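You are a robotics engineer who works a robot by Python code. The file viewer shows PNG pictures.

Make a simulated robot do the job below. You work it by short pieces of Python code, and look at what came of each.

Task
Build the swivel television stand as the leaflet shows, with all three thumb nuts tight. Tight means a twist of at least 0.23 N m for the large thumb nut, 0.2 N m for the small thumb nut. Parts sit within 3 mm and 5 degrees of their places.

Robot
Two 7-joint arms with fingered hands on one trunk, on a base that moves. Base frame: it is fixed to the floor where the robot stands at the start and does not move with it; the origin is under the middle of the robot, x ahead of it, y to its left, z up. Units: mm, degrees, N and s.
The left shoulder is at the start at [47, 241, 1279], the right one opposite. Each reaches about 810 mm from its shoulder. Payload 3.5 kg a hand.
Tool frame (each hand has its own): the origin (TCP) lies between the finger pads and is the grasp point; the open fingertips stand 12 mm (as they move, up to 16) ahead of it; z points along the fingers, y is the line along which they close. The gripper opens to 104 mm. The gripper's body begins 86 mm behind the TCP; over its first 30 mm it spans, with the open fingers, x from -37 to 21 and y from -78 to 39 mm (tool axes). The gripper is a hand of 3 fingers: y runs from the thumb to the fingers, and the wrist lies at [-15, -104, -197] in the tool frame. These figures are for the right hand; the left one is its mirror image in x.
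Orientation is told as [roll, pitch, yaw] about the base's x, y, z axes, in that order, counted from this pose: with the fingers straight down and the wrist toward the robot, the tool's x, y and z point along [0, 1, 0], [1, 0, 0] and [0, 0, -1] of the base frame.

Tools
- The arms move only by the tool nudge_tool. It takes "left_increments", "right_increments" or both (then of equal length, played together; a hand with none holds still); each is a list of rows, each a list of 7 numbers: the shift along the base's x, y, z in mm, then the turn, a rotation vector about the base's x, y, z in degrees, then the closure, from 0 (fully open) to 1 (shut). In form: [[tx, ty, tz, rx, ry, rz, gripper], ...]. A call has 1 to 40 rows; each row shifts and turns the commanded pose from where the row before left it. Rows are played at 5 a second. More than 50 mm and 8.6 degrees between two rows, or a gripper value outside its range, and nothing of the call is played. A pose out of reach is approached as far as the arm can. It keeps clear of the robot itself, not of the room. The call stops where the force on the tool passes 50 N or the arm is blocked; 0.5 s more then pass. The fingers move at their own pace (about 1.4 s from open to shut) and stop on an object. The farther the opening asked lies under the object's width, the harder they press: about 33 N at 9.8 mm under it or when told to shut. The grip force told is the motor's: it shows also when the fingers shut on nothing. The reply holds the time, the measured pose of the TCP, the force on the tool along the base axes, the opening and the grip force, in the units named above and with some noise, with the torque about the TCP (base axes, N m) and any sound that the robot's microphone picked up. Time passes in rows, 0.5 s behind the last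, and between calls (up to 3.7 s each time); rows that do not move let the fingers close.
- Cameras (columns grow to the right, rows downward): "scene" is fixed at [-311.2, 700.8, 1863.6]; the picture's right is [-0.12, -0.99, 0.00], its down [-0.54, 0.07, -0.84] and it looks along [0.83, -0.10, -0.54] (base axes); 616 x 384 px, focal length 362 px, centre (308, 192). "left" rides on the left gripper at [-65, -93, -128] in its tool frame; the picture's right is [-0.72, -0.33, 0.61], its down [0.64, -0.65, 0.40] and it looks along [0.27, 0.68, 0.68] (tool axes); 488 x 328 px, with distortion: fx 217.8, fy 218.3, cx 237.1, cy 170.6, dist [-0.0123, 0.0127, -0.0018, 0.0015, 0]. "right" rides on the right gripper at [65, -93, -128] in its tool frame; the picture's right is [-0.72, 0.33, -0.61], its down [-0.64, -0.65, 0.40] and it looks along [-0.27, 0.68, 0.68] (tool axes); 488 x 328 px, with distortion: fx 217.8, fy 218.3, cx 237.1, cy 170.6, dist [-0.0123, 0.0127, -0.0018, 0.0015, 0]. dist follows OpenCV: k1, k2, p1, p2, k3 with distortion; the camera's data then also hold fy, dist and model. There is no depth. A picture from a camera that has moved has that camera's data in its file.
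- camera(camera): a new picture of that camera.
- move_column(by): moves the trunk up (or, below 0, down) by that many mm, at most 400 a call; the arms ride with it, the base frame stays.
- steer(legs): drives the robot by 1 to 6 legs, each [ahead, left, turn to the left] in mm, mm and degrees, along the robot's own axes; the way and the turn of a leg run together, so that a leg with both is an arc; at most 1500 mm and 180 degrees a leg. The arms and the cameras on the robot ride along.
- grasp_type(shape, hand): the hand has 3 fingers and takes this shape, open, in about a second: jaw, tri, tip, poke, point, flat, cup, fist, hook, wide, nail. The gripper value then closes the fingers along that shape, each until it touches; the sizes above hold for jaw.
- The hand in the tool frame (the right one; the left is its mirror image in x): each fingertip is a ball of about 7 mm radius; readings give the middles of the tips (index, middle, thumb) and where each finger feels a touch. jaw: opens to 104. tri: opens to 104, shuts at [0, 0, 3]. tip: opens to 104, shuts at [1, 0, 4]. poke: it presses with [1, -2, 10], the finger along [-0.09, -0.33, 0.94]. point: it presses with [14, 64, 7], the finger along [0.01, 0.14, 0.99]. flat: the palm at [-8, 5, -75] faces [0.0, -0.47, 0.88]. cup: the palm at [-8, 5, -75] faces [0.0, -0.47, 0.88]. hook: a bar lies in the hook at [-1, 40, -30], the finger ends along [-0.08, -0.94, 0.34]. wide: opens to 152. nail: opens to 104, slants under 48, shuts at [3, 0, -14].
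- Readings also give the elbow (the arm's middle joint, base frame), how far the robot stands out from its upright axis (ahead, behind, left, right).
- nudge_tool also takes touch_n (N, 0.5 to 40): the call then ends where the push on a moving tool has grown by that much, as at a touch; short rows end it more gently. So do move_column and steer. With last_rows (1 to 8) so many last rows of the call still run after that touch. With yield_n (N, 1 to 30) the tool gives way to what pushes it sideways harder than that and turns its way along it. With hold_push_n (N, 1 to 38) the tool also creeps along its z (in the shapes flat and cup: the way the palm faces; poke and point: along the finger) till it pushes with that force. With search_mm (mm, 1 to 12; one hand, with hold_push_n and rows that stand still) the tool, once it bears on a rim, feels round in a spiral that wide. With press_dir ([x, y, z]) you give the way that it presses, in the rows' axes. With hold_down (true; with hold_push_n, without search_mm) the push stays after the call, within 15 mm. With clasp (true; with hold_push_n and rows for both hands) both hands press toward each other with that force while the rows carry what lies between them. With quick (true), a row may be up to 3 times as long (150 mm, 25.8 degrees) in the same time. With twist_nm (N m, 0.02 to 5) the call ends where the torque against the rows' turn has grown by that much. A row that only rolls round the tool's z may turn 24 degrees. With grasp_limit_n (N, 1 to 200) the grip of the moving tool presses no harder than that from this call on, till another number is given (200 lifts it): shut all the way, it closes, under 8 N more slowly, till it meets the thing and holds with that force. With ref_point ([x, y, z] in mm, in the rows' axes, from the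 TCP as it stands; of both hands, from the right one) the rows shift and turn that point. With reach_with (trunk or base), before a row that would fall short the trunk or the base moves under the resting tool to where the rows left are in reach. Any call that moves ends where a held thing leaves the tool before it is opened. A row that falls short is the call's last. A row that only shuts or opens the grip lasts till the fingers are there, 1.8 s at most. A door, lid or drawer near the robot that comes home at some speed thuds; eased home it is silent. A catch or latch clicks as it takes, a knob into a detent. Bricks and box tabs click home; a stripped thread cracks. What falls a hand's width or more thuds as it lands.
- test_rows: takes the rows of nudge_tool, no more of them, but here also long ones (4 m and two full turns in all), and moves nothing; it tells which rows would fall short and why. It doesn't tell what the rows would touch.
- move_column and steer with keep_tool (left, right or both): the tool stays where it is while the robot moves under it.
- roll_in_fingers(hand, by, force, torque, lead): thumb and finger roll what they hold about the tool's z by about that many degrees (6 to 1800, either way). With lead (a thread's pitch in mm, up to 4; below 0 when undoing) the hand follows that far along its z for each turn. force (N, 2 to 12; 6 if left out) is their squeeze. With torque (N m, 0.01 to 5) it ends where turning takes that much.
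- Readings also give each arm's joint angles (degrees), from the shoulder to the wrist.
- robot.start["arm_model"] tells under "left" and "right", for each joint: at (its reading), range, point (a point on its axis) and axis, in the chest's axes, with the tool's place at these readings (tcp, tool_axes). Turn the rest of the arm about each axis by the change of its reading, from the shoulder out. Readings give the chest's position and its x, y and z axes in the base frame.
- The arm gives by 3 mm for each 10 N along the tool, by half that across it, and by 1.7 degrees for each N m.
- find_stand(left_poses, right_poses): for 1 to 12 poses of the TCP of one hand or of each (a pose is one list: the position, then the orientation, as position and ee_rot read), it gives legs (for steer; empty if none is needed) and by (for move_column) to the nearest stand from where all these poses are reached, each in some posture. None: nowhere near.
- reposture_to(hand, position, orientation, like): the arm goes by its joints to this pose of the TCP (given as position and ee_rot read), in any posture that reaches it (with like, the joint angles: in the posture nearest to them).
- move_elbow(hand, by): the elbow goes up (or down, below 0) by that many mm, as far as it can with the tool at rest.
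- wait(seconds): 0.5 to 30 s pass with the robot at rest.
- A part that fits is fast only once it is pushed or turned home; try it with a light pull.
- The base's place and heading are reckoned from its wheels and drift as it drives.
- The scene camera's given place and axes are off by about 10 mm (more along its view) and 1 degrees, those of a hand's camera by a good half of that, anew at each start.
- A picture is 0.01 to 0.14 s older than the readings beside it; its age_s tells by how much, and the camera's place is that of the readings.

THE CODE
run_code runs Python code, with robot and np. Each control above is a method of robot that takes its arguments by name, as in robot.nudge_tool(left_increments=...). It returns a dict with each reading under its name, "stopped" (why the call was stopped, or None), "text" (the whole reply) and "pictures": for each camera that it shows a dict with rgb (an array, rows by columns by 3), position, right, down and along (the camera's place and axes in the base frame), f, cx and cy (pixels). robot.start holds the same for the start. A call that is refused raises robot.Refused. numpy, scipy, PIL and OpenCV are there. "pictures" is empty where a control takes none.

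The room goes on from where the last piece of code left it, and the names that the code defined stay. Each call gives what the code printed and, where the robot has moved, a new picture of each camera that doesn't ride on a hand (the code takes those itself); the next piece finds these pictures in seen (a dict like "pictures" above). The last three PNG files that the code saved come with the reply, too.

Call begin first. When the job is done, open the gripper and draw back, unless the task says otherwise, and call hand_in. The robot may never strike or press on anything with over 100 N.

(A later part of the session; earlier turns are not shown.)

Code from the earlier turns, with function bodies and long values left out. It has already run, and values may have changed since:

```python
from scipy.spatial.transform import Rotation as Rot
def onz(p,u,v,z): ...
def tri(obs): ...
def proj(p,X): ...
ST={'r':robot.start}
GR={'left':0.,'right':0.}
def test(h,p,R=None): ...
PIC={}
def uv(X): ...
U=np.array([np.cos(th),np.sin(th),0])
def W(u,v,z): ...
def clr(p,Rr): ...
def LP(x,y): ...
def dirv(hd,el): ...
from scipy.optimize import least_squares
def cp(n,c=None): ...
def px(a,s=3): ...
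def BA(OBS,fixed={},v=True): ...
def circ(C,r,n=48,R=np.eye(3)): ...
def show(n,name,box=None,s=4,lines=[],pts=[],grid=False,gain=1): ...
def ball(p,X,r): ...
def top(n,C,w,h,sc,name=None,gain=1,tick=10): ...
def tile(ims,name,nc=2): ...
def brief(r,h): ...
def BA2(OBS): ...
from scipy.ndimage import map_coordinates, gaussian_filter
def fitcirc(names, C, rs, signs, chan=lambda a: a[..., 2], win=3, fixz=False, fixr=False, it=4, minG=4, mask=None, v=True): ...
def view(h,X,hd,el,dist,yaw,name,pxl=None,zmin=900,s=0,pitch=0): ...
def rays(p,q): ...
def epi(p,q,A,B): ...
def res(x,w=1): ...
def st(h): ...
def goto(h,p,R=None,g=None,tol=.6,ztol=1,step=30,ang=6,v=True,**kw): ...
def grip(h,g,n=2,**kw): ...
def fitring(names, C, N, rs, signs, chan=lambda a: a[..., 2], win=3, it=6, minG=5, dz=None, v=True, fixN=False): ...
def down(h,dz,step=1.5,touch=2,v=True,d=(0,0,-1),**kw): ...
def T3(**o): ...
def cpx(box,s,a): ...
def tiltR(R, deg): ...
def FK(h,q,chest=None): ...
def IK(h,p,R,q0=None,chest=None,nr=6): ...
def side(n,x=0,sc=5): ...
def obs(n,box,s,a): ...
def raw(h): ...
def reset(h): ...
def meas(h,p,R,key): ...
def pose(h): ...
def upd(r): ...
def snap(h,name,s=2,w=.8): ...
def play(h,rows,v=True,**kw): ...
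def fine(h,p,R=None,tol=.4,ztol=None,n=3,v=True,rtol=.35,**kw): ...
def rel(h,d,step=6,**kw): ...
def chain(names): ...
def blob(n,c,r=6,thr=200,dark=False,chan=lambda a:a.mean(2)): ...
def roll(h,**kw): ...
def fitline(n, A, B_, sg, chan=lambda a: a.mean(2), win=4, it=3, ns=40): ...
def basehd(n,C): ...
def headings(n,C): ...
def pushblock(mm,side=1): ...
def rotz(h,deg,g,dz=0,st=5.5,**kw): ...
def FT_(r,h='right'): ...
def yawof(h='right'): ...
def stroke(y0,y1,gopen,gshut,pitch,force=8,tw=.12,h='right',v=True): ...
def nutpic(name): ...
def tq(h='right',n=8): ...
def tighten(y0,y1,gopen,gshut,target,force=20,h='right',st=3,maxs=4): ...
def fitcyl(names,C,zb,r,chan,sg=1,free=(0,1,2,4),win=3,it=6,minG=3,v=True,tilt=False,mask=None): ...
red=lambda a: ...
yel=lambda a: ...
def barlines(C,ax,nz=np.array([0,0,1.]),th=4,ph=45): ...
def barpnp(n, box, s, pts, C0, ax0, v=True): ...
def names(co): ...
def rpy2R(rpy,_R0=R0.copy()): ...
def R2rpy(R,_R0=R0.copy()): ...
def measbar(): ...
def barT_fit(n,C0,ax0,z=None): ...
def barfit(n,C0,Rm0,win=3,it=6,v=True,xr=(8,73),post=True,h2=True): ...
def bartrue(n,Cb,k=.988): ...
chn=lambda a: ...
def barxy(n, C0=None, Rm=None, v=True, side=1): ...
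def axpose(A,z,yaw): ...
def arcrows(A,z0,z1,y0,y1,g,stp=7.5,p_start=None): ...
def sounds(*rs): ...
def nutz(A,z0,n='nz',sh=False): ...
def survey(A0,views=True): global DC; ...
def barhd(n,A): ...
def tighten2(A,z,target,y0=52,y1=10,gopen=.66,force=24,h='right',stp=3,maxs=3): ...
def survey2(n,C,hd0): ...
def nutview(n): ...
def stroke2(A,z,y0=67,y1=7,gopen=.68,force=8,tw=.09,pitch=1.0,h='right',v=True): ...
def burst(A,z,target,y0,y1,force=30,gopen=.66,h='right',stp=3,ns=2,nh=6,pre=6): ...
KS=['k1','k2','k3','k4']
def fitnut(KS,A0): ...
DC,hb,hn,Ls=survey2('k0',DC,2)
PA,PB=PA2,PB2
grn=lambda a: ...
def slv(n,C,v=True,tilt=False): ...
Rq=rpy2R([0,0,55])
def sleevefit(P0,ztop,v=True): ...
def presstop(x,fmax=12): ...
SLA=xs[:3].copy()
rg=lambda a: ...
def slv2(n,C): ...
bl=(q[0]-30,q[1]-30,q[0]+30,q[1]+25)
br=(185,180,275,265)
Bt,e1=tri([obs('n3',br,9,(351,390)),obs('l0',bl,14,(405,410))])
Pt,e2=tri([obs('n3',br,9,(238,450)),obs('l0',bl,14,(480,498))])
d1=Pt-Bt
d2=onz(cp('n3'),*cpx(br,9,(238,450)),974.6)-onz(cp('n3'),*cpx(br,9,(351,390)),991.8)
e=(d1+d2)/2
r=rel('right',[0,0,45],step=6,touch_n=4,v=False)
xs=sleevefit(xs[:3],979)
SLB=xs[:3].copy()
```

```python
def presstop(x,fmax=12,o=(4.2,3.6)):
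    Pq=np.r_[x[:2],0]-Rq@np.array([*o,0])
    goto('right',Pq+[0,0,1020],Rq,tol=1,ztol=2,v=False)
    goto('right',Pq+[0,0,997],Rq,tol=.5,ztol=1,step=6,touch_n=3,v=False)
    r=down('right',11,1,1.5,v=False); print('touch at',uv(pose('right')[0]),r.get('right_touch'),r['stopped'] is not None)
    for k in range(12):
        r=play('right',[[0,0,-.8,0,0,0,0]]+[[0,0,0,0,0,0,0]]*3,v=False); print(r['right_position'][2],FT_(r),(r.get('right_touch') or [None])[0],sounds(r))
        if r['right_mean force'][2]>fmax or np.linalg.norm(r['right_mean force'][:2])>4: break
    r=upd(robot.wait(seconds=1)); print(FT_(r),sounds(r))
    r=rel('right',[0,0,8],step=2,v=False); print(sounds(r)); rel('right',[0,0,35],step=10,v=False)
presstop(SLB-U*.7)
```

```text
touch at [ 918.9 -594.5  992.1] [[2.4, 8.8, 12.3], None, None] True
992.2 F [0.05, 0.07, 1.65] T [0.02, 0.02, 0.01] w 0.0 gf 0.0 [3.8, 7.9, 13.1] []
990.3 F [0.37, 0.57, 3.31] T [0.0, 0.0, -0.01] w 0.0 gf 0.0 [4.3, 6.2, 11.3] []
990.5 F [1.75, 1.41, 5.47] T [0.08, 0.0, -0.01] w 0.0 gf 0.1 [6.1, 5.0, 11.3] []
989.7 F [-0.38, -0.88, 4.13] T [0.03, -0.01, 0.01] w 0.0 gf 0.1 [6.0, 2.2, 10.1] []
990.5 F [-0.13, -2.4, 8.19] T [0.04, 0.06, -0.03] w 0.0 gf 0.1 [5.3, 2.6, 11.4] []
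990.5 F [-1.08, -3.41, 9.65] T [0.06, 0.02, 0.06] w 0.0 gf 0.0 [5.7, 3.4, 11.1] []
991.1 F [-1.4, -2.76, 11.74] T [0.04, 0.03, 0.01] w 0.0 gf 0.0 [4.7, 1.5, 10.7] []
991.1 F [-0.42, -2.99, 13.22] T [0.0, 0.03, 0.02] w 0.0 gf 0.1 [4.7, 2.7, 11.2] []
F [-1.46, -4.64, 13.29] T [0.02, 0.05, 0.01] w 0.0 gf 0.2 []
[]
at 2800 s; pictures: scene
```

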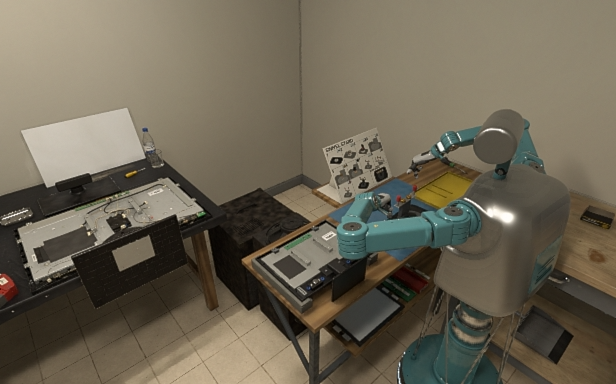

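```python
upd(robot.grasp_type(shape='tip',hand='right')); GR['right']=0
r=grip('right',.68,n=3,v=False)
def pulltest(S):
    Pq=np.r_[S[:2],0]-Rq@np.array([.4,0,0])
    goto('right',Pq+[0,0,1025],Rq,tol=1,ztol=2,v=False)
    goto('right',Pq+[0,0,1000],Rq,tol=.5,ztol=1,step=6,touch_n=3,v=False)
    r=down('right',28,2.5,2.5,v=False); assert not r['stopped']
    snap('right','n3',0); x,L=slv('n3',np.r_[S[:2],976.7]); tp,tR=pose('right'); c=tR.T@(x[:3]-tp); e=np.r_[c[:2]-[.4,0],0]
    if .6<np.linalg.norm(e)<3.5: rel('right',tR@e*.8,v=False)
    r=play('right',[[0,0,0,0,0,0,g] for g in (.74,.78,.82,.86,.9,1,1,1)],grasp_limit_n=10,v=False); print('closed',FT_(r))
    n=0
    for k in range(8):
        r=play('right',[[0,0,.6,0,0,0,1]]+[[0,0,0,0,0,0,1]]*3,v=False); n+=1; print(r['right_position'][2],FT_(r),sounds(r))
        if r['right_mean force'][2]<-3.8: break
    r=play('right',[[0,0,-.6,0,0,0,1]]*(n+1)+[[0,0,0,0,0,0,1]]*3,v=False); print('back',FT_(r),sounds(r))
    assert r['right_grip_width']>8
    r=play('right',[[0,0,0,0,0,0,g] for g in (.85,.76,.68,.68,.68)],v=False); print(sounds(r))
    rel('right',[0,0,55],step=7,touch_n=4,v=False)
pulltest(SLB); pulltest(SLA)
```

```text
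tips [[1.3, 23.0, 4.1], [-8.7, -4.4, -46.8], [-0.4, -23.7, 3.2]]
cyl [ 919.4 -591.2  976.7] zb 955.1 r 9.00 tilt [0. 0.] n 84 med 0.2
   in tool [-0.8 -0.9 -4.1]
closed F [-0.76, -0.2, 0.11] T [-0.01, -0.04, 0.01] w 19.1 gf 10.2
972.1 F [-2.45, 0.18, -0.06] T [0.03, -0.02, 0.02] w 19.1 gf 9.5 []
973.5 F [-1.44, 1.44, -1.51] T [0.08, -0.03, -0.02] w 18.1 gf 9.7 []
973.6 F [-0.69, 0.63, -1.93] T [0.01, -0.01, -0.02] w 18.0 gf 10.0 []
974.0 F [-0.93, 0.37, -4.2] T [0.03, -0.02, -0.02] w 17.9 gf 10.2 []
back F [-2.91, -0.2, -0.18] T [0.02, 0.03, 0.01] w 18.3 gf 9.9 []
[]
cyl [ 916.2 -458.9  976.7] zb 955.1 r 9.00 tilt [0. 0.] n 83 med 0.2
   in tool [-0.5  0.8 -4.7]
closed F [0.13, 0.08, 0.05] T [-0.03, 0.01, 0.03] w 14.7 gf 9.6
972.5 F [-0.14, 0.51, 0.35] T [-0.01, -0.02, 0.03] w 14.7 gf 9.9 []
973.0 F [-0.37, -0.07, -1.54] T [0.02, -0.02, -0.01] w 14.5 gf 9.6 []
973.4 F [1.16, -0.82, -2.46] T [0.04, -0.01, -0.02] w 14.1 gf 9.8 []
973.5 F [-0.07, -1.11, -3.16] T [0.0, 0.03, 0.01] w 14.1 gf 10.2 []
972.2 F [1.15, -0.22, -4.72] T [0.04, -0.04, 0.0] w 13.8 gf 10.4 []
back F [0.9, -2.35, 0.57] T [-0.01, -0.01, 0.06] w 13.5 gf 10.1 []
[]
at 2844 s; pictures: scene
```

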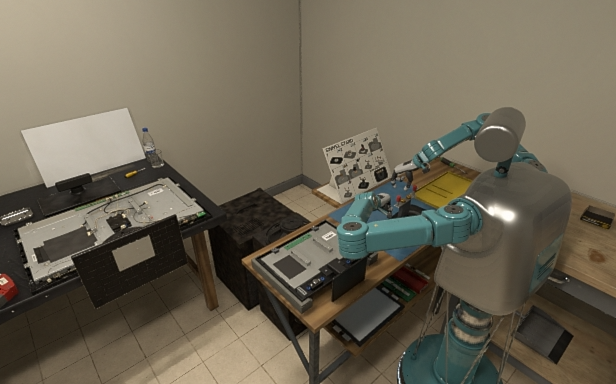

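```python
def fullsurvey(tag='s'):
    global DC
    out=[]
    for i,(hd_,el,yw) in enumerate([(30,86,35),(90,78,80),(0,75,30)]):
        n=tag+str(i); view('right',DC+U*15,hd_,el,290,yw,n,zmin=1020)
        C,hb,hn,Ls=survey2(n,DC,2.5)
        hh=np.radians(35+hn); a=np.array([np.cos(hh),np.sin(hh),0]); b=np.array([-a[1],a[0],0]); c0=np.r_[C[:2],940.4]+46.3*a
        ch=lambda a:a[...,2]-a[...,0]*.8
        xs_=[fitcirc([n],c0+s*23*b,[12.2],[1],chan=ch,win=4,it=6,fixz=True,v=False,mask=lambda n,q,e:(e@(c0-cp(n)['position']))>-10)[:3] for s in (1,-1)]
        d=uv(xs_[0]-xs_[1]); hl=np.degrees(np.arctan2(d[1],d[0]))-90; m=uv((xs_[0]+xs_[1])/2-C)
        print('   nuts line %.2f  radial dir %.2f  | bar-base %.2f nuts-base %.2f'%(hl,np.degrees(np.arctan2(m[1],m[0])),hn-hb,hl-hb)); out.append((C,hb,hn,hl))
    DC=np.mean([o[0] for o in out],0); print('mean',uv(DC),np.mean([o[1:] for o in out],0))
    return np.mean([o[1:] for o in out],0)
hb,hn,hl=fullsurvey()
tile([top('s%d'%i,DC-U*25,90,90,6,gain=1.5) for i in range(3)],'k',3)
```

```text
circle [ 873.7 -525.5  848.7] r [64.5] n 45 med 0.08
base 3.86 (0.10)  bar far 2.04 (0.08) near 1.73 (0.10)
   nuts line 1.26  radial dir 1.23  | bar-base -1.98 nuts-base -2.60
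circle [ 873.6 -525.3  848.7] r [64.5] n 45 med 0.0
base 3.76 (0.09)  bar far 1.58 (0.22) near 1.36 (0.18)
   nuts line 0.19  radial dir 1.52  | bar-base -2.29 nuts-base -3.57
circle [ 873.5 -524.9  848.7] r [64.5] n 45 med 0.1
base 3.57 (0.10)  bar far 1.80 (0.21) near 1.61 (0.15)
   nuts line 0.61  radial dir 0.76  | bar-base -1.87 nuts-base -2.97
mean [ 873.6 -525.2  848.7] [3.7 1.7 0.7]
at 2852 s; pictures: scene, k.png
```

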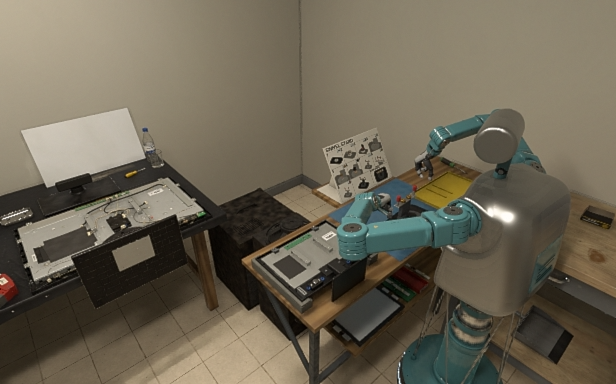

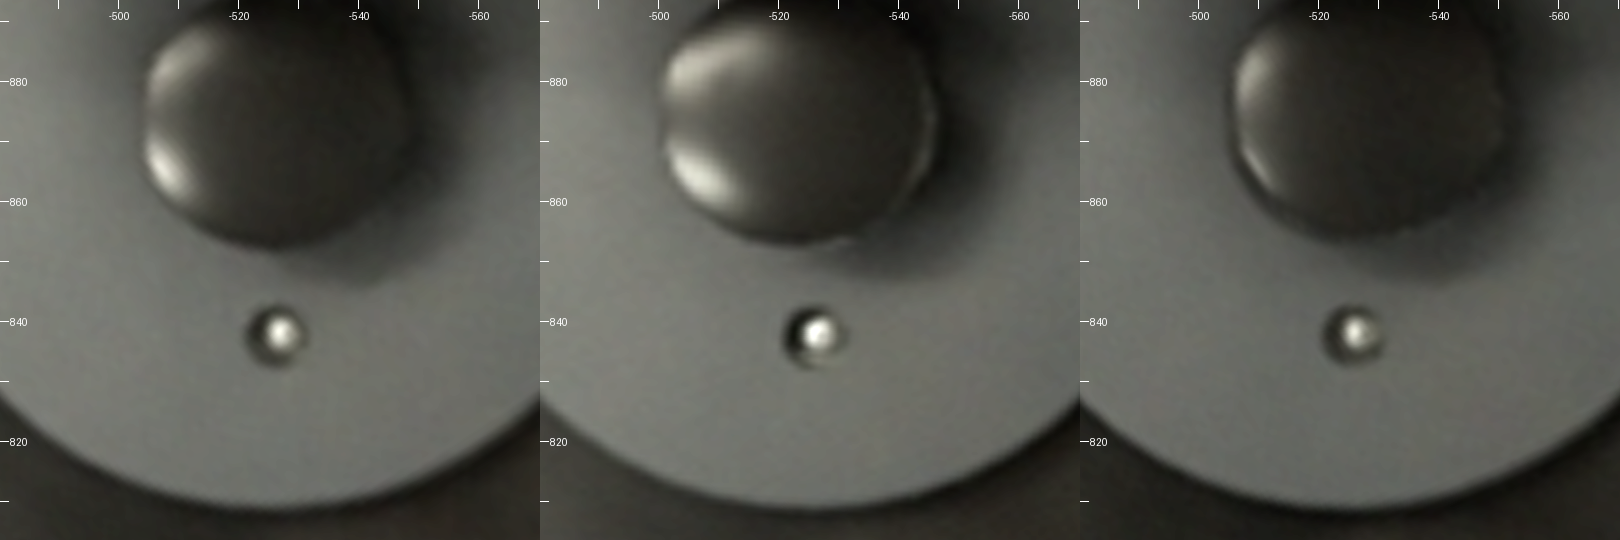

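```python
def swivel(deg,S,extra=1.0):
    Rz=rpy2R([0,0,90]); Pq=np.r_[S[:2],0]-Rz@np.array([.4,0,0])
    goto('right',Pq+[0,0,1035],Rz,tol=1,ztol=2,v=False)
    goto('right',Pq+[0,0,1000],Rz,tol=.5,ztol=1,step=6,touch_n=3,v=False)
    r=down('right',28,2.5,2.5,v=False); assert not r['stopped']
    snap('right','n3',0); x,L=slv('n3',np.r_[S[:2],976.7]); tp,tR=pose('right'); c=tR.T@(x[:3]-tp); e=np.r_[c[:2]-[.4,0],0]
    if .6<np.linalg.norm(e)<4: rel('right',tR@e*.8,v=False)
    r=play('right',[[0,0,0,0,0,0,g] for g in (.74,.78,.82,.86,.9,1,1,1)],grasp_limit_n=12,v=False); print('closed',FT_(r))
    rr=(x[:3]-DC)*[1,1,0]; t=np.cross([0,0,1],rr); L=np.radians(deg)*np.linalg.norm(rr); t/=np.linalg.norm(t); L+=np.sign(L)*extra; n=int(np.ceil(abs(L)/.7))
    for k in range(n):
        r=play('right',[[*map(float,t*L/n),0,0,0,1]]+[[0,0,0,0,0,0,1]]*3,v=False); F=np.array(r['right_mean force']); print('%.1f'%(L*(k+1)/n),'Ft %.2f'%(F@t),FT_(r),sounds(r))
        if np.linalg.norm(F)>6 or r['right_grip_width']<9: break
    assert r['right_grip_width']>8
    r=play('right',[[*map(float,-t*np.sign(L)*.6),0,0,0,1]]+[[0,0,0,0,0,0,g] for g in (.85,.76,.68,.68,.68)],v=False); print(sounds(r))
    rel('right',[0,0,60],step=7,touch_n=4,v=False)
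swivel(2.2,SLA)
hb,hn,hl=fullsurvey()
tile([top('s%d'%i,DC-U*25,90,90,6,gain=1.5) for i in range(3)],'k',3)
```

```text
cyl [ 916.4 -458.8  976.7] zb 955.1 r 9.00 tilt [0. 0.] n 84 med 0.2
   in tool [-0.8 -0.2 -6.1]
closed F [0.01, -0.18, -0.05] T [0.02, 0.03, 0.03] w 18.6 gf 12.4
0.7 Ft -0.76 F [0.78, -0.47, -0.09] T [0.01, 0.0, 0.04] w 18.6 gf 11.9 []
1.3 Ft -2.85 F [2.88, -0.74, 0.3] T [0.02, -0.03, -0.01] w 18.5 gf 12.3 []
2.0 Ft -2.41 F [2.43, -0.56, -0.03] T [0.0, -0.01, 0.04] w 18.5 gf 11.9 []
2.7 Ft -4.33 F [4.35, -0.41, -0.06] T [-0.01, 0.01, -0.02] w 18.6 gf 12.3 []
3.4 Ft -4.30 F [4.32, -0.35, -0.47] T [0.01, 0.03, 0.02] w 18.6 gf 12.2 []
4.0 Ft -5.69 F [5.72, -0.62, 0.18] T [0.04, -0.01, 0.01] w 18.6 gf 11.7 []
[]
circle [ 873.5 -526.   848.7] r [64.5] n 45 med 0.1
base 3.53 (0.09)  bar far 2.03 (0.11) near 1.66 (0.13)
   nuts line 1.10  radial dir 1.40  | bar-base -1.68 nuts-base -2.43
circle [ 873.3 -525.9  848.7] r [64.5] n 45 med 0.09
base 3.79 (0.05)  bar far 1.85 (0.20) near 1.56 (0.25)
   nuts line 0.51  radial dir 1.79  | bar-base -2.09 nuts-base -3.28
circle [ 873.8 -526.3  848.7] r [64.5] n 45 med 0.09
base 3.59 (0.11)  bar far 2.15 (0.13) near 1.90 (0.15)
   nuts line 0.94  radial dir 1.03  | bar-base -1.57 nuts-base -2.65
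mean [ 873.6 -526.   848.7] [3.6 1.9 0.9]
at 2884 s; pictures: scene, k.png
```

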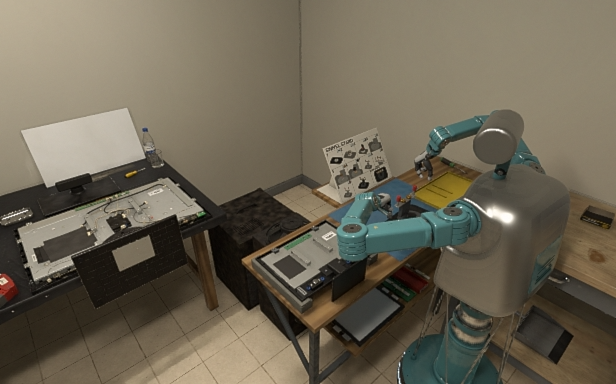

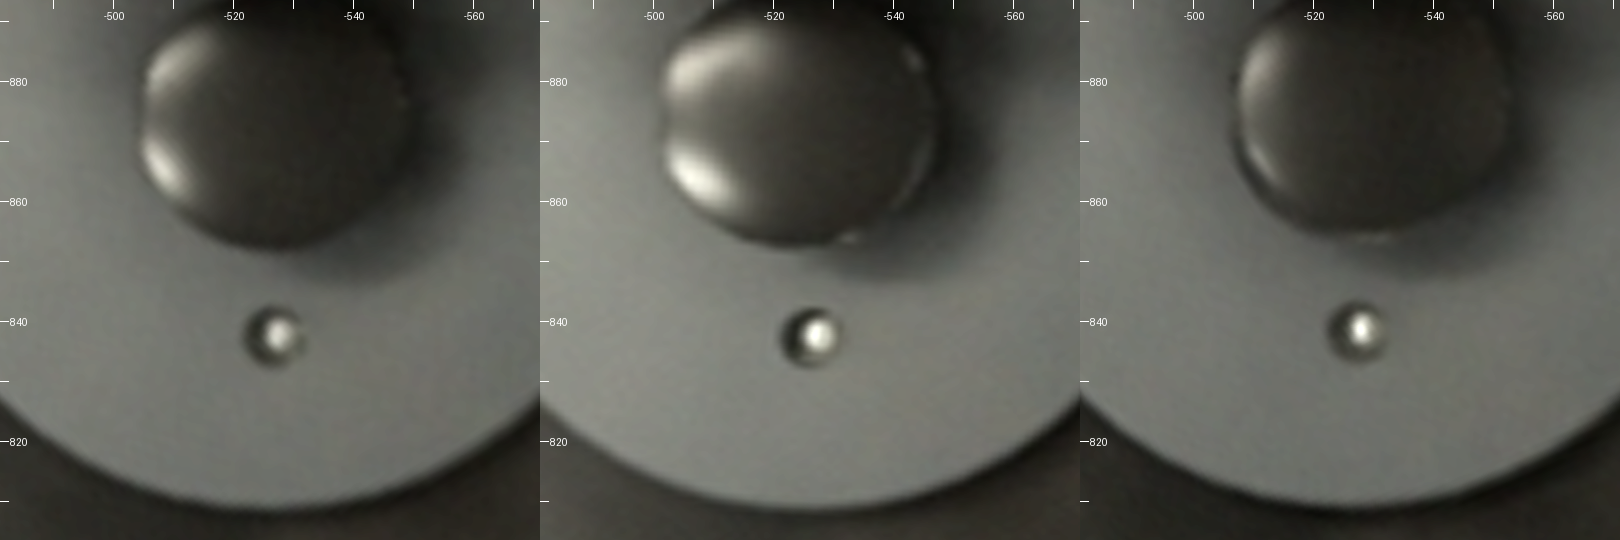

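```python
import cv2
def lk(n0,n1,X,w=9):
    g=lambda n:cv2.GaussianBlur(cv2.cvtColor(PIC[n]['rgb'],cv2.COLOR_RGB2GRAY).astype(np.float32),(0,0),.7)
    a,b=g(n0),g(n1); out=[]
    for q in proj(cp(n0),np.array(X)):
        yy,xx=np.mgrid[-w:w+1,-w:w+1]; A=map_coordinates(a,[yy+q[1],xx+q[0]],order=1)
        def f(p):
            Bq=map_coordinates(b,[yy+q[1]+p[1],xx+q[0]+p[0]],order=3); return (Bq*p[2]+p[3]-A).ravel()
        out.append(least_squares(f,[0,0,1,0],diff_step=None,x_scale=[.3,.3,.05,5]).x[:2])
    return np.round(out,2)
hh=np.radians(35+hb); a_=np.array([np.cos(hh),np.sin(hh),0]); b_=np.array([-a_[1],a_[0],0]); c0=np.r_[DC[:2],0]
FE=[c0+a_*76+b_*114+[0,0,832],c0-a_*76+b_*114+[0,0,832],c0-a_*36+[0,0,850],c0+a_*46+b_*33+[0,0,885],SLB-[0,0,8]]
Rz=rpy2R([0,0,90]); Pq=np.r_[SLA[:2],0]-Rz@np.array([-.4,0,0])
goto('right',Pq+[0,0,1035],Rz,tol=1,ztol=2,v=False)
goto('right',Pq+[0,0,1000],Rz,tol=.5,ztol=1,step=6,touch_n=3,v=False)
r=down('right',28,2.5,2.5,v=False); assert not r['stopped']
snap('right','n3',0); x,L=slv('n3',np.r_[SLA[:2],976.7]); tp,tR=pose('right'); c=tR.T@(x[:3]-tp); e=np.r_[c[:2]-[.4,0],0]
if .6<np.linalg.norm(e)<4: rel('right',tR@e*.8,v=False)
snap('left','l0',0)
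show('l0','l0',(170,60,400,260),5,pts=FE,gain=1.3); snap('right','n3',2)
```

```text
cyl [ 915.7 -458.5  976.7] zb 955.1 r 9.00 tilt [0. 0.] n 84 med 0.15
   in tool [-0.6 -0.5 -4.2]
at 2896 s; pictures: scene, l0.png, n3.png
```

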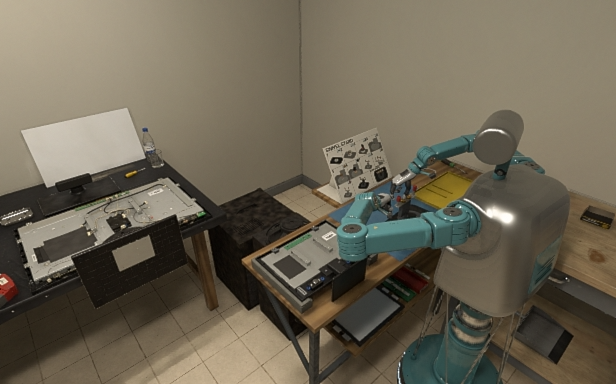

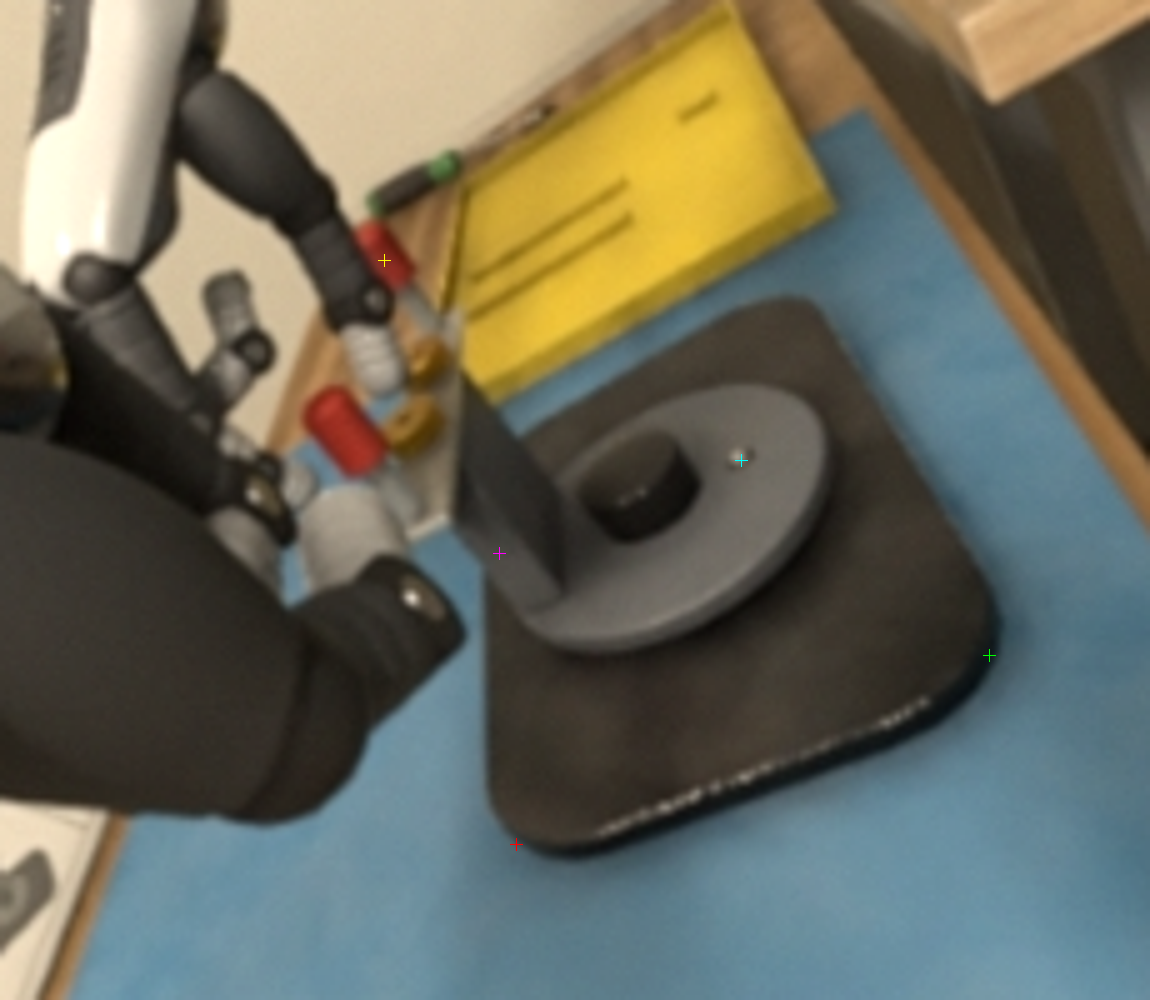

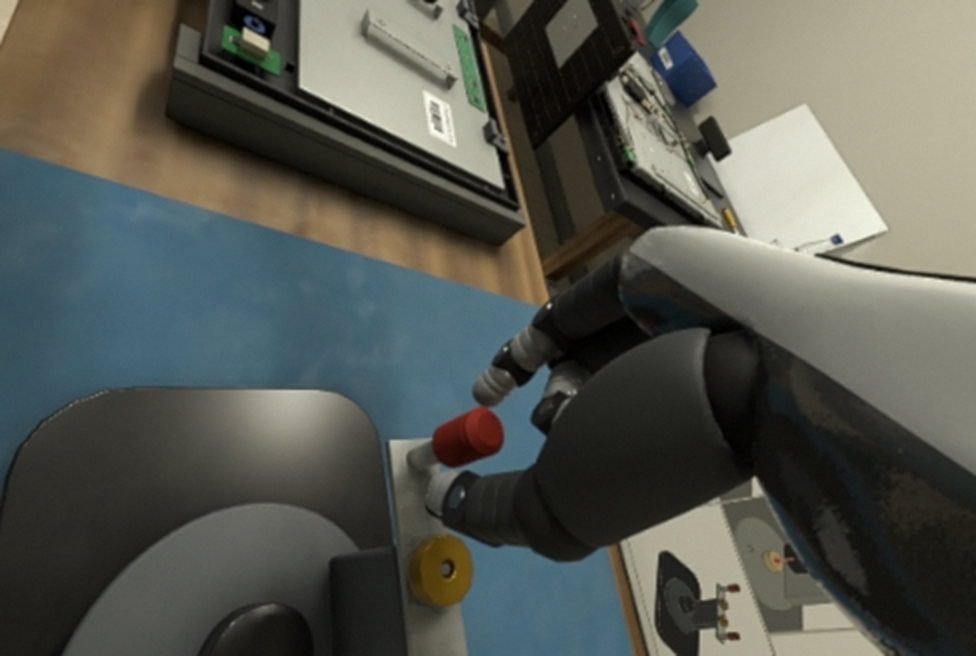

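```python
FE=[FE[0],FE[1],c0+a_*35+b_*75+[0,0,927],c0+a_*46-b_*66+[0,0,935]]
r=play('right',[[0,0,0,0,0,0,g] for g in (.74,.78,.82,.86,.9,1,1,1)],grasp_limit_n=15,v=False); print('closed',FT_(r))
rr=(x[:3]-DC)*[1,1,0]; tg_=np.cross([0,0,1],rr); tg_/=np.linalg.norm(tg_)
rot=lambda X,deg:DC+Rot.from_rotvec([0,0,deg],degrees=True).apply(np.array(X)-DC)
J=proj(cp('l0'),rot(FE,1))-proj(cp('l0'),np.array(FE)); print('px per deg',np.round(J,2).tolist())
trav=0
def probe():
    snap('left','l1',0,w=0); d=lk('l0','l1',FE,w=6); return np.round([(d[i]@J[i])/(J[i]@J[i]) for i in range(4)],2)
for k in range(16):
    F=np.array(ST['r']['right_mean force']); s=.7 if -(F@tg_)<5.8 else 0; trav+=s
    r=play('right',[[*map(float,tg_*s),0,0,0,1]]+[[0,0,0,0,0,0,1]]*5,v=False); F=np.array(r['right_mean force']); dg=probe()
    print('%.1f'%trav,'Ft %.2f'%(F@tg_),r['right_grip_width'],'deg: base corners, bar ends',dg,sounds(r))
    if r['right_grip_width']<9 or np.linalg.norm(F)>8 or dg[2:].mean()-dg[:2].mean()>2 or abs(dg[:2].mean())>2: break
```

```text
closed F [0.11, -0.8, 0.39] T [0.0, 0.04, -0.03] w 17.8 gf 15.2
px per deg [[1.04, 0.23], [1.15, -1.27], [0.69, -0.17], [-0.46, 0.47]]
0.7 Ft -0.74 17.9 deg: base corners, bar ends [ 0.  0. -0.  0.] []
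1.4 Ft -1.63 18.0 deg: base corners, bar ends [0.  0.  0.  0.1] []
2.1 Ft -2.31 18.1 deg: base corners, bar ends [ 0.  -0.2  0.   0. ] []
2.8 Ft -3.58 18.1 deg: base corners, bar ends [ 0.  0. -0. -0.] []
3.5 Ft -4.12 18.1 deg: base corners, bar ends [ 0.  -0.1  0.1 -0. ] []
4.2 Ft -5.51 18.1 deg: base corners, bar ends [ 0.   0.   0.1 -0. ] []
4.9 Ft -4.90 18.1 deg: base corners, bar ends [-0.1  0.   0.   0. ] []
5.6 Ft -5.63 18.1 deg: base corners, bar ends [ 0.  -0.1  0.2  0. ] []
6.3 Ft -6.54 17.7 deg: base corners, bar ends [-0.  -0.1  0.3  0. ] []
6.3 Ft -6.41 18.1 deg: base corners, bar ends [ 0.  -0.5  0.2  0. ] []
6.3 Ft -6.18 18.1 deg: base corners, bar ends [ 0.  -0.2  0.3  0. ] []
6.3 Ft -6.73 18.1 deg: base corners, bar ends [0.  0.1 0.3 0. ] []
6.3 Ft -6.45 18.0 deg: base corners, bar ends [ 0.1 -0.   0.   0. ] []
6.3 Ft -6.23 18.0 deg: base corners, bar ends [0.  0.1 0.3 0. ] []
6.3 Ft -5.73 18.0 deg: base corners, bar ends [-0.   0.1  0.3  0.2] []
7.0 Ft -6.75 17.7 deg: base corners, bar ends [0.  0.  0.2 0.3] []
at 2919 s; pictures: scene
```

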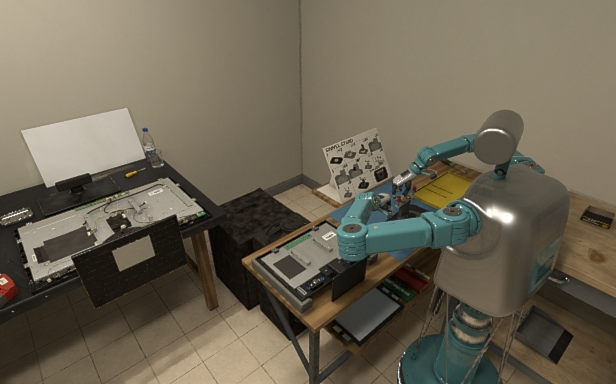

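```python
def probe(n=4):
    D=[]
    for i in range(n):
        snap('left','l1',0,w=.5); d=lk('l0','l1',FE,w=6); D.append([(d[i]@J[i])/(J[i]@J[i]) for i in range(4)])
    return np.round(np.mean(D,0),2).tolist()
for k in range(8):
    r=upd(robot.wait(seconds=2)); F=np.array(r['right_mean force']); dg=probe()
    print(r['time_s'],'%.1f'%trav,'Ft %.2f'%(F@tg_),r['right_grip_width'],r['right_touch'],'deg',dg,sounds(r))
    if r['right_grip_width']<15 or np.linalg.norm(F)>8: break
    if -(F@tg_)<5.8: trav+=.7; play('right',[[*map(float,tg_*.7),0,0,0,1]],v=False)
snap('right','n3',0); show('n3','k',(170,170,290,280),7,gain=1.2)
```

```text
2921.2 7.0 Ft -6.48 17.7 [[-0.5, 9.3, 3.1], None, [1.1, -7.6, 1.7]] deg [0.01, 0.05, 0.51, 0.05] []
2925.2 7.0 Ft -6.02 17.7 [[-0.3, 8.6, 2.6], None, [0.5, -8.5, 1.6]] deg [-0.03, 0.01, 0.55, 0.05] []
2929.3 7.0 Ft -4.94 17.7 [[0.0, 8.8, 2.9], None, [-0.2, -7.9, 1.5]] deg [-0.16, 0.12, 0.28, 0.55] []
2933.6 7.7 Ft -4.99 17.7 [[-0.4, 9.2, 2.8], None, [1.4, -7.7, 2.5]] deg [0.0, 0.13, 0.36, 0.42] []
2938.1 8.4 Ft -5.49 17.6 [[0.6, 8.9, 3.6], None, [0.8, -7.5, 1.4]] deg [0.01, -0.22, 0.76, 0.3] []
2942.5 9.1 Ft -6.57 17.6 [[0.0, 8.9, 3.2], None, [1.2, -8.3, 0.8]] deg [-0.01, 0.02, 0.46, 0.09] []
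2946.6 9.1 Ft -6.32 17.6 [[-0.3, 8.8, 3.9], None, [1.1, -7.6, 1.2]] deg [0.02, 0.19, 0.53, 0.18] []
2950.6 9.1 Ft -5.81 17.6 [[0.6, 8.8, 3.0], None, [0.2, -8.1, 2.9]] deg [0.02, 0.13, 1.31, 1.28] []
at 2953 s; pictures: scene, k.png
```

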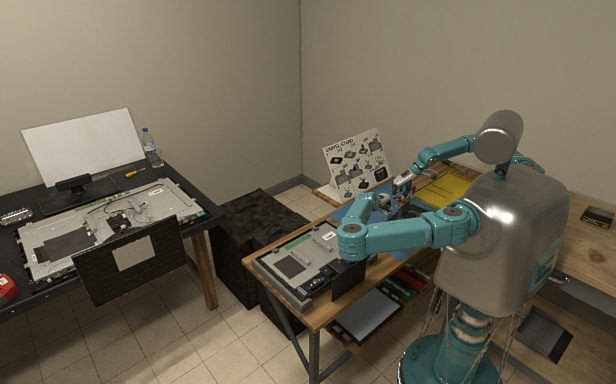

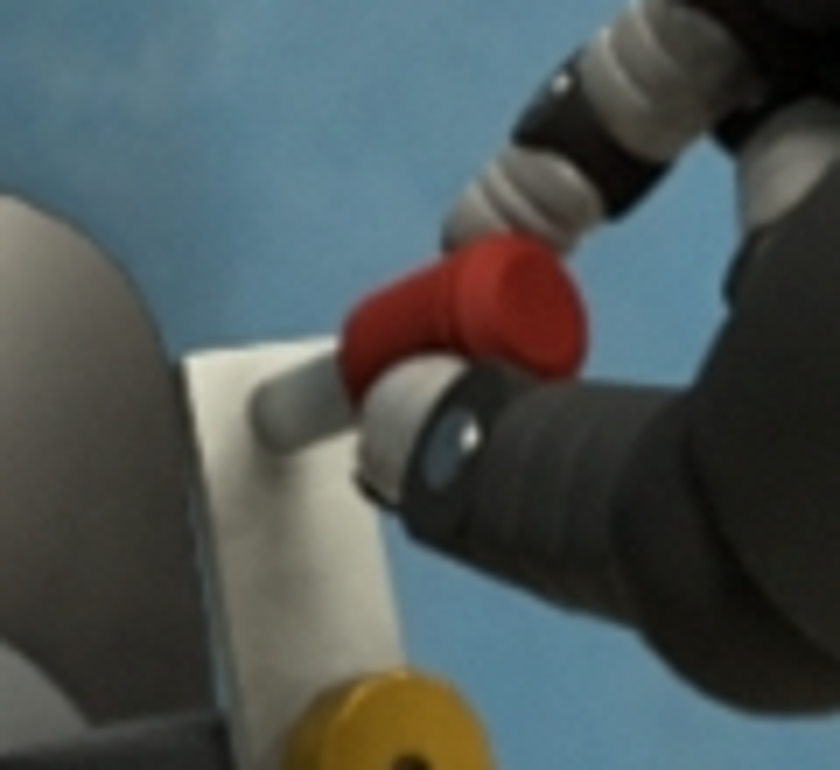

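```python
print(uv(np.array(ST['r']['right_position'])),probe())
for k in range(10):
    r=play('right',[[*map(float,-tg_*.7),0,0,0,1]]+[[0,0,0,0,0,0,1]]*3,v=False); F=np.array(r['right_mean force']); print('Ft %.2f'%(F@tg_),r['right_grip_width'])
    if -(F@tg_)<1.2: break
assert r['right_grip_width']>8
r=play('right',[[0,0,0,0,0,0,g] for g in (.85,.76,.68,.68,.68)],v=False); print(sounds(r),probe())
rel('right',[0,0,60],step=7,touch_n=4,v=False)
hb,hn,hl=fullsurvey()
tile([top('s%d'%i,DC-U*25,90,90,6,gain=1.5) for i in range(3)],'k',3)
```

```text
[ 909.6 -455.6  972.1] [0.0, -0.06, 0.95, 0.64]
Ft -4.06 17.6
Ft -3.19 18.3
Ft -2.61 18.3
Ft -1.31 17.2
Ft -0.92 17.2
[] [-0.0, -0.02, 0.44, 0.38]
circle [ 873.1 -525.5  848.7] r [64.5] n 45 med 0.08
base 3.61 (0.10)  bar far 5.40 (0.08) near 5.00 (0.13)
   nuts line 5.99  radial dir 4.57  | bar-base 1.59 nuts-base 2.38
circle [ 872.8 -525.4  848.7] r [64.5] n 45 med 0.09
base 3.89 (0.07)  bar far 5.33 (0.17) near 4.95 (0.13)
   nuts line 3.66  radial dir 5.44  | bar-base 1.25 nuts-base -0.23
circle [ 872.6 -525.7  848.7] r [64.5] n 45 med 0.1
base 3.66 (0.10)  bar far 5.38 (0.16) near 5.17 (0.11)
   nuts line 4.30  radial dir 4.28  | bar-base 1.62 nuts-base 0.64
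mean [ 872.8 -525.5  848.7] [3.7 5.2 4.6]
at 2976 s; pictures: scene, k.png
```

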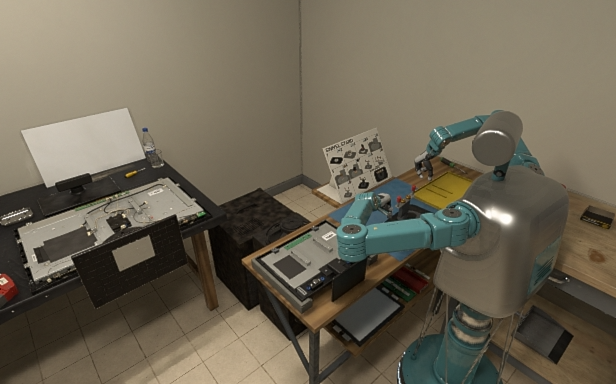

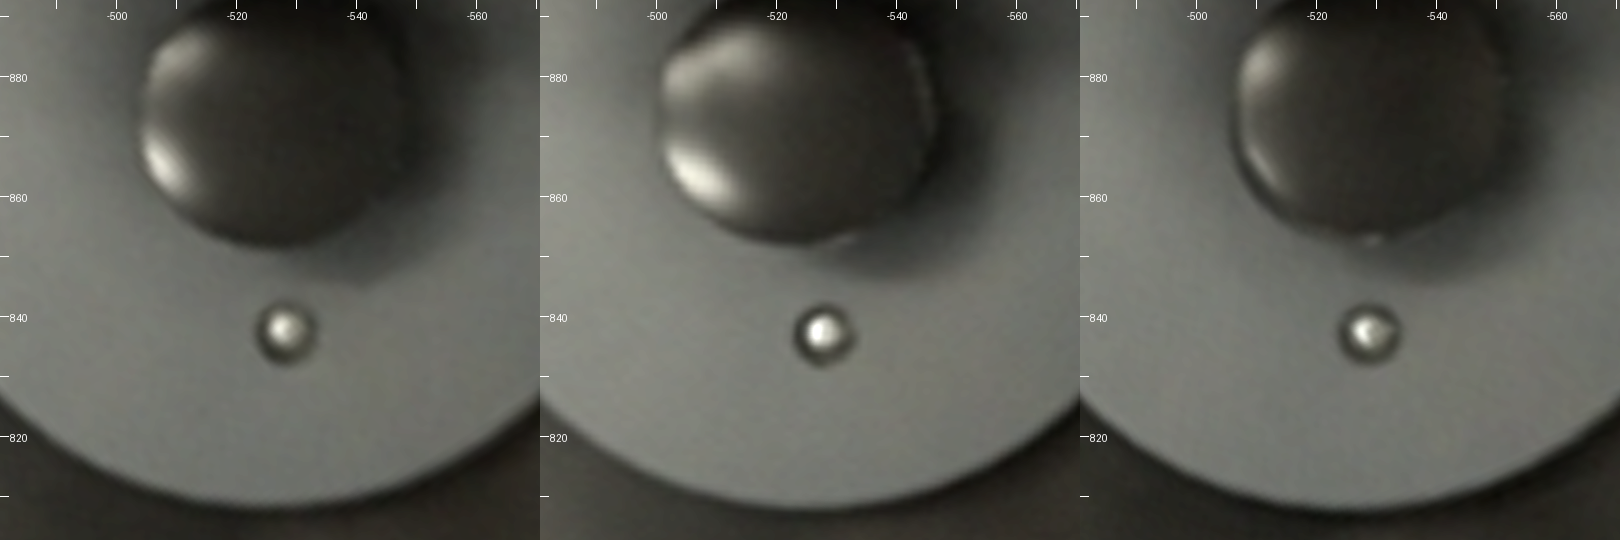

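```python
def swivel2(slip_mm,S):
    Rz=rpy2R([0,0,90]); Pq=np.r_[S[:2],0]-Rz@np.array([0,0,0])
    goto('right',Pq+[0,0,1035],Rz,tol=1,ztol=2,v=False)
    goto('right',Pq+[0,0,1005],Rz,tol=.5,ztol=1,step=6,touch_n=3,v=False)
    snap('right','n3',0); x,L=slv('n3',np.r_[S[:2],976.7]); tp,tR=pose('right'); c=tR.T@(x[:3]-tp); e=np.r_[c[:2]-[.4,0],0]
    assert np.linalg.norm(e)<5
    rel('right',tR@e*.8,v=False)
    r=down('right',33,2.5,2.5,v=False); assert not r['stopped']
    snap('right','n3',0); x,L=slv('n3',x[:3]); tp,tR=pose('right'); c=tR.T@(x[:3]-tp); e=np.r_[c[:2]-[.4,0],0]
    if .6<np.linalg.norm(e)<4: rel('right',tR@e*.8,v=False)
    r=play('right',[[0,0,0,0,0,0,g] for g in (.74,.78,.82,.86,.9,1,1,1)],grasp_limit_n=15,v=False); print('closed',FT_(r))
    rr=(x[:3]-DC)*[1,1,0]; t=np.cross([0,0,1],rr); t*=np.sign(slip_mm)/np.linalg.norm(t); tr=0; f0=-(np.array(r['right_mean force'])@t); f=f0
    for k in range(30):
        s=.7 if f<5.6 else 0; tr+=s
        r=play('right',[[*map(float,t*s),0,0,0,1]]+[[0,0,0,0,0,0,1]]*5,v=False); F=np.array(r['right_mean force']); f=-(F@t); sl=tr-(f-f0)/1.3
        print('%.1f F %.2f slip %.1f'%(tr,f,sl),r['right_grip_width'],sounds(r))
        if np.linalg.norm(F)>7.5 or r['right_grip_width']<12 or (sl>abs(slip_mm) and f>3.5): break
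    for k in range(10):
        r=play('right',[[*map(float,-t*.7),0,0,0,1]]+[[0,0,0,0,0,0,1]]*3,v=False); f=-(np.array(r['right_mean force'])@t)
        if f<1.2: break
    assert r['right_grip_width']>8
    r=play('right',[[0,0,0,0,0,0,g] for g in (.85,.76,.68,.68,.68)],v=False); print(k,sounds(r))
    rel('right',[0,0,60],step=7,touch_n=4,v=False)
hh=np.radians(35+hn); a_=np.array([np.cos(hh),np.sin(hh),0]); b_=np.array([-a_[1],a_[0],0])
SLA=W(912.3,-456.3,976.7)
swivel2(-1.4,SLA)
hb,hn,hl=fullsurvey()
tile([top('s%d'%i,DC-U*25,90,90,6,gain=1.5) for i in range(3)],'k',3)
```

```text
cyl [ 910.6 -454.8  976.7] zb 955.1 r 9.00 tilt [0. 0.] n 78 med 0.2
   in tool [ 2.5  0.4 27.9]
cyl [ 911.2 -455.5  976.7] zb 955.1 r 9.00 tilt [0. 0.] n 80 med 0.1
   in tool [ 0.2  0.3 -5.7]
closed F [0.41, 0.07, -0.04] T [0.01, -0.02, -0.01] w 18.8 gf 14.8
0.7 F -1.02 slip 1.2 18.8 []
1.4 F 0.96 slip 0.3 18.6 []
2.1 F 2.20 slip 0.1 18.6 []
2.8 F 2.90 slip 0.2 18.6 []
3.5 F 4.03 slip 0.1 18.6 []
4.2 F 4.21 slip 0.6 18.6 []
4.9 F 5.45 slip 0.4 18.4 []
5.6 F 4.76 slip 1.6 18.3 []
4 []
circle [ 873.7 -525.3  848.7] r [64.5] n 45 med 0.01
base 3.62 (0.10)  bar far 4.91 (0.08) near 4.51 (0.10)
   nuts line 5.26  radial dir 4.08  | bar-base 1.09 nuts-base 1.64
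circle [ 873.2 -524.9  848.7] r [64.5] n 45 med 0.0
base 3.93 (0.06)  bar far 4.82 (0.18) near 4.54 (0.17)
   nuts line 3.42  radial dir 4.76  | bar-base 0.75 nuts-base -0.51
circle [ 873.5 -525.4  848.7] r [64.5] n 45 med 0.1
base 3.65 (0.10)  bar far 4.91 (0.15) near 4.67 (0.13)
   nuts line 3.91  radial dir 3.88  | bar-base 1.13 nuts-base 0.25
mean [ 873.5 -525.2  848.7] [3.7 4.7 4.2]
at 3018 s; pictures: scene, k.png
```

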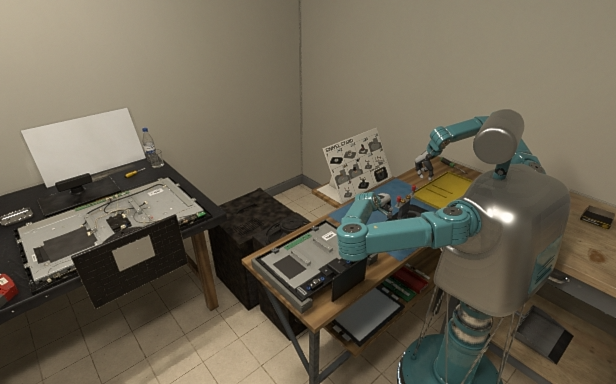

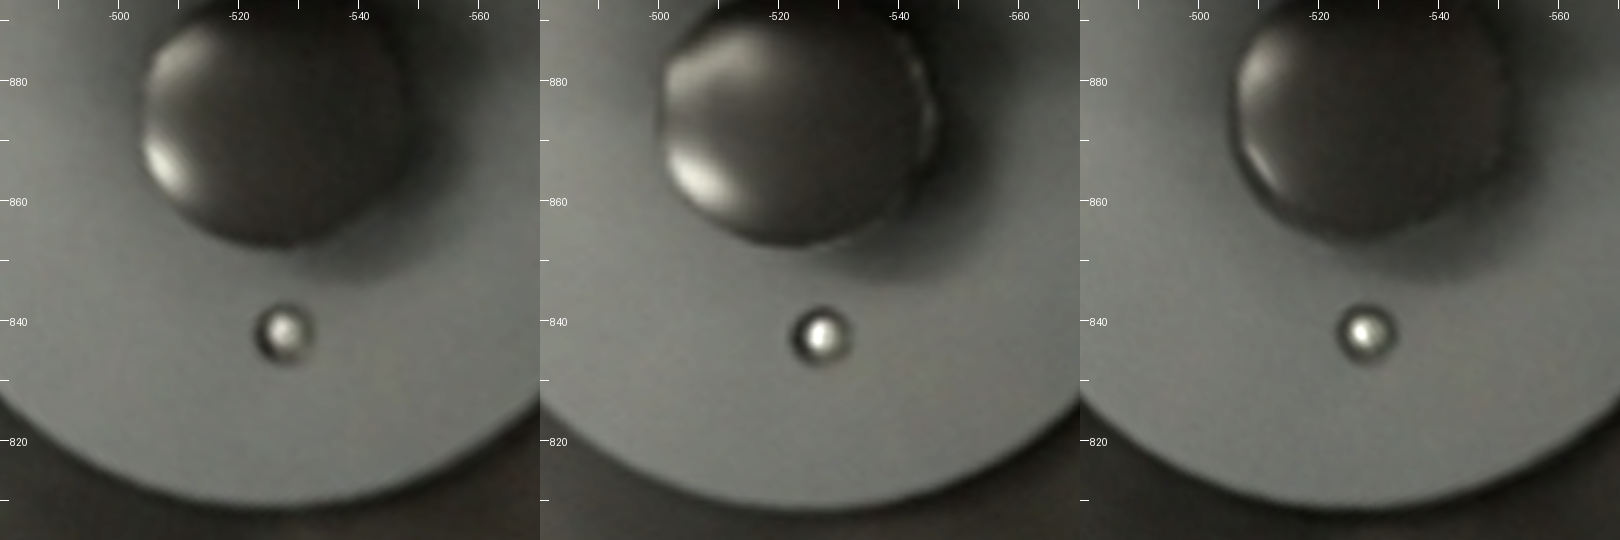

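```python
hh=np.radians(35+hn); a_=np.array([np.cos(hh),np.sin(hh),0]); b_=np.array([-a_[1],a_[0],0]); c0=np.r_[DC[:2],0]
Cc=c0+a_*30+[0,0,925]
view('right',Cc,35,75,240,40,'k1',zmin=1015); view('right',Cc,5,48,240,35,'k2',zmin=1010); view('right',Cc,75,48,240,75,'k3',zmin=1010); view('right',Cc,110,50,250,105,'k4',zmin=1010)
rg=lambda a:a[...,1]-.7*a[...,0]; Ls=[]
for s in (1,-1):
    x,L=fitcyl(KS,c0+a_*46.3+s*66.2*b_+[0,0,976.7],955.3,9,rg,1,free=(0,1,2,3),it=8,win=4); Ls+=L
    d=x[:3]-c0; hb_=np.radians(35+hb); print('   in base axes',(d[0]*np.cos(hb_)+d[1]*np.sin(hb_)).round(1),(-d[0]*np.sin(hb_)+d[1]*np.cos(hb_)).round(1))
for s in (1,-1): fitnut(KS,c0+a_*46.3+s*23*b_+[0,0,940.4])
tile([show(n,None,(0,70,260,320),3,gain=1.4) for n in KS],'k',2)
top('s0',W(875,-526,900),300,230,3,'kt',gain=1.4)
show('s0','lf',(250,0,420,130),7,gain=1.3)
```

```text
cyl [ 912.7 -455.1  977.1] zb 955.9 r 9.00 tilt [0. 0.] n 315 med 0.2
   in base axes 43.7 67.4
cyl [ 923.7 -587.3  976.2] zb 954.8 r 9.00 tilt [0. 0.] n 307 med 0.2
   in base axes 46.1 -65.2
circle [ 916.7 -498.6  940.7] r [12.3] n 180 med 0.2
circle [ 919.9 -544.4  940.1] r [12.5] n 180 med 0.2
at 3028 s; pictures: scene, k.png, kt.png, lf.png
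```

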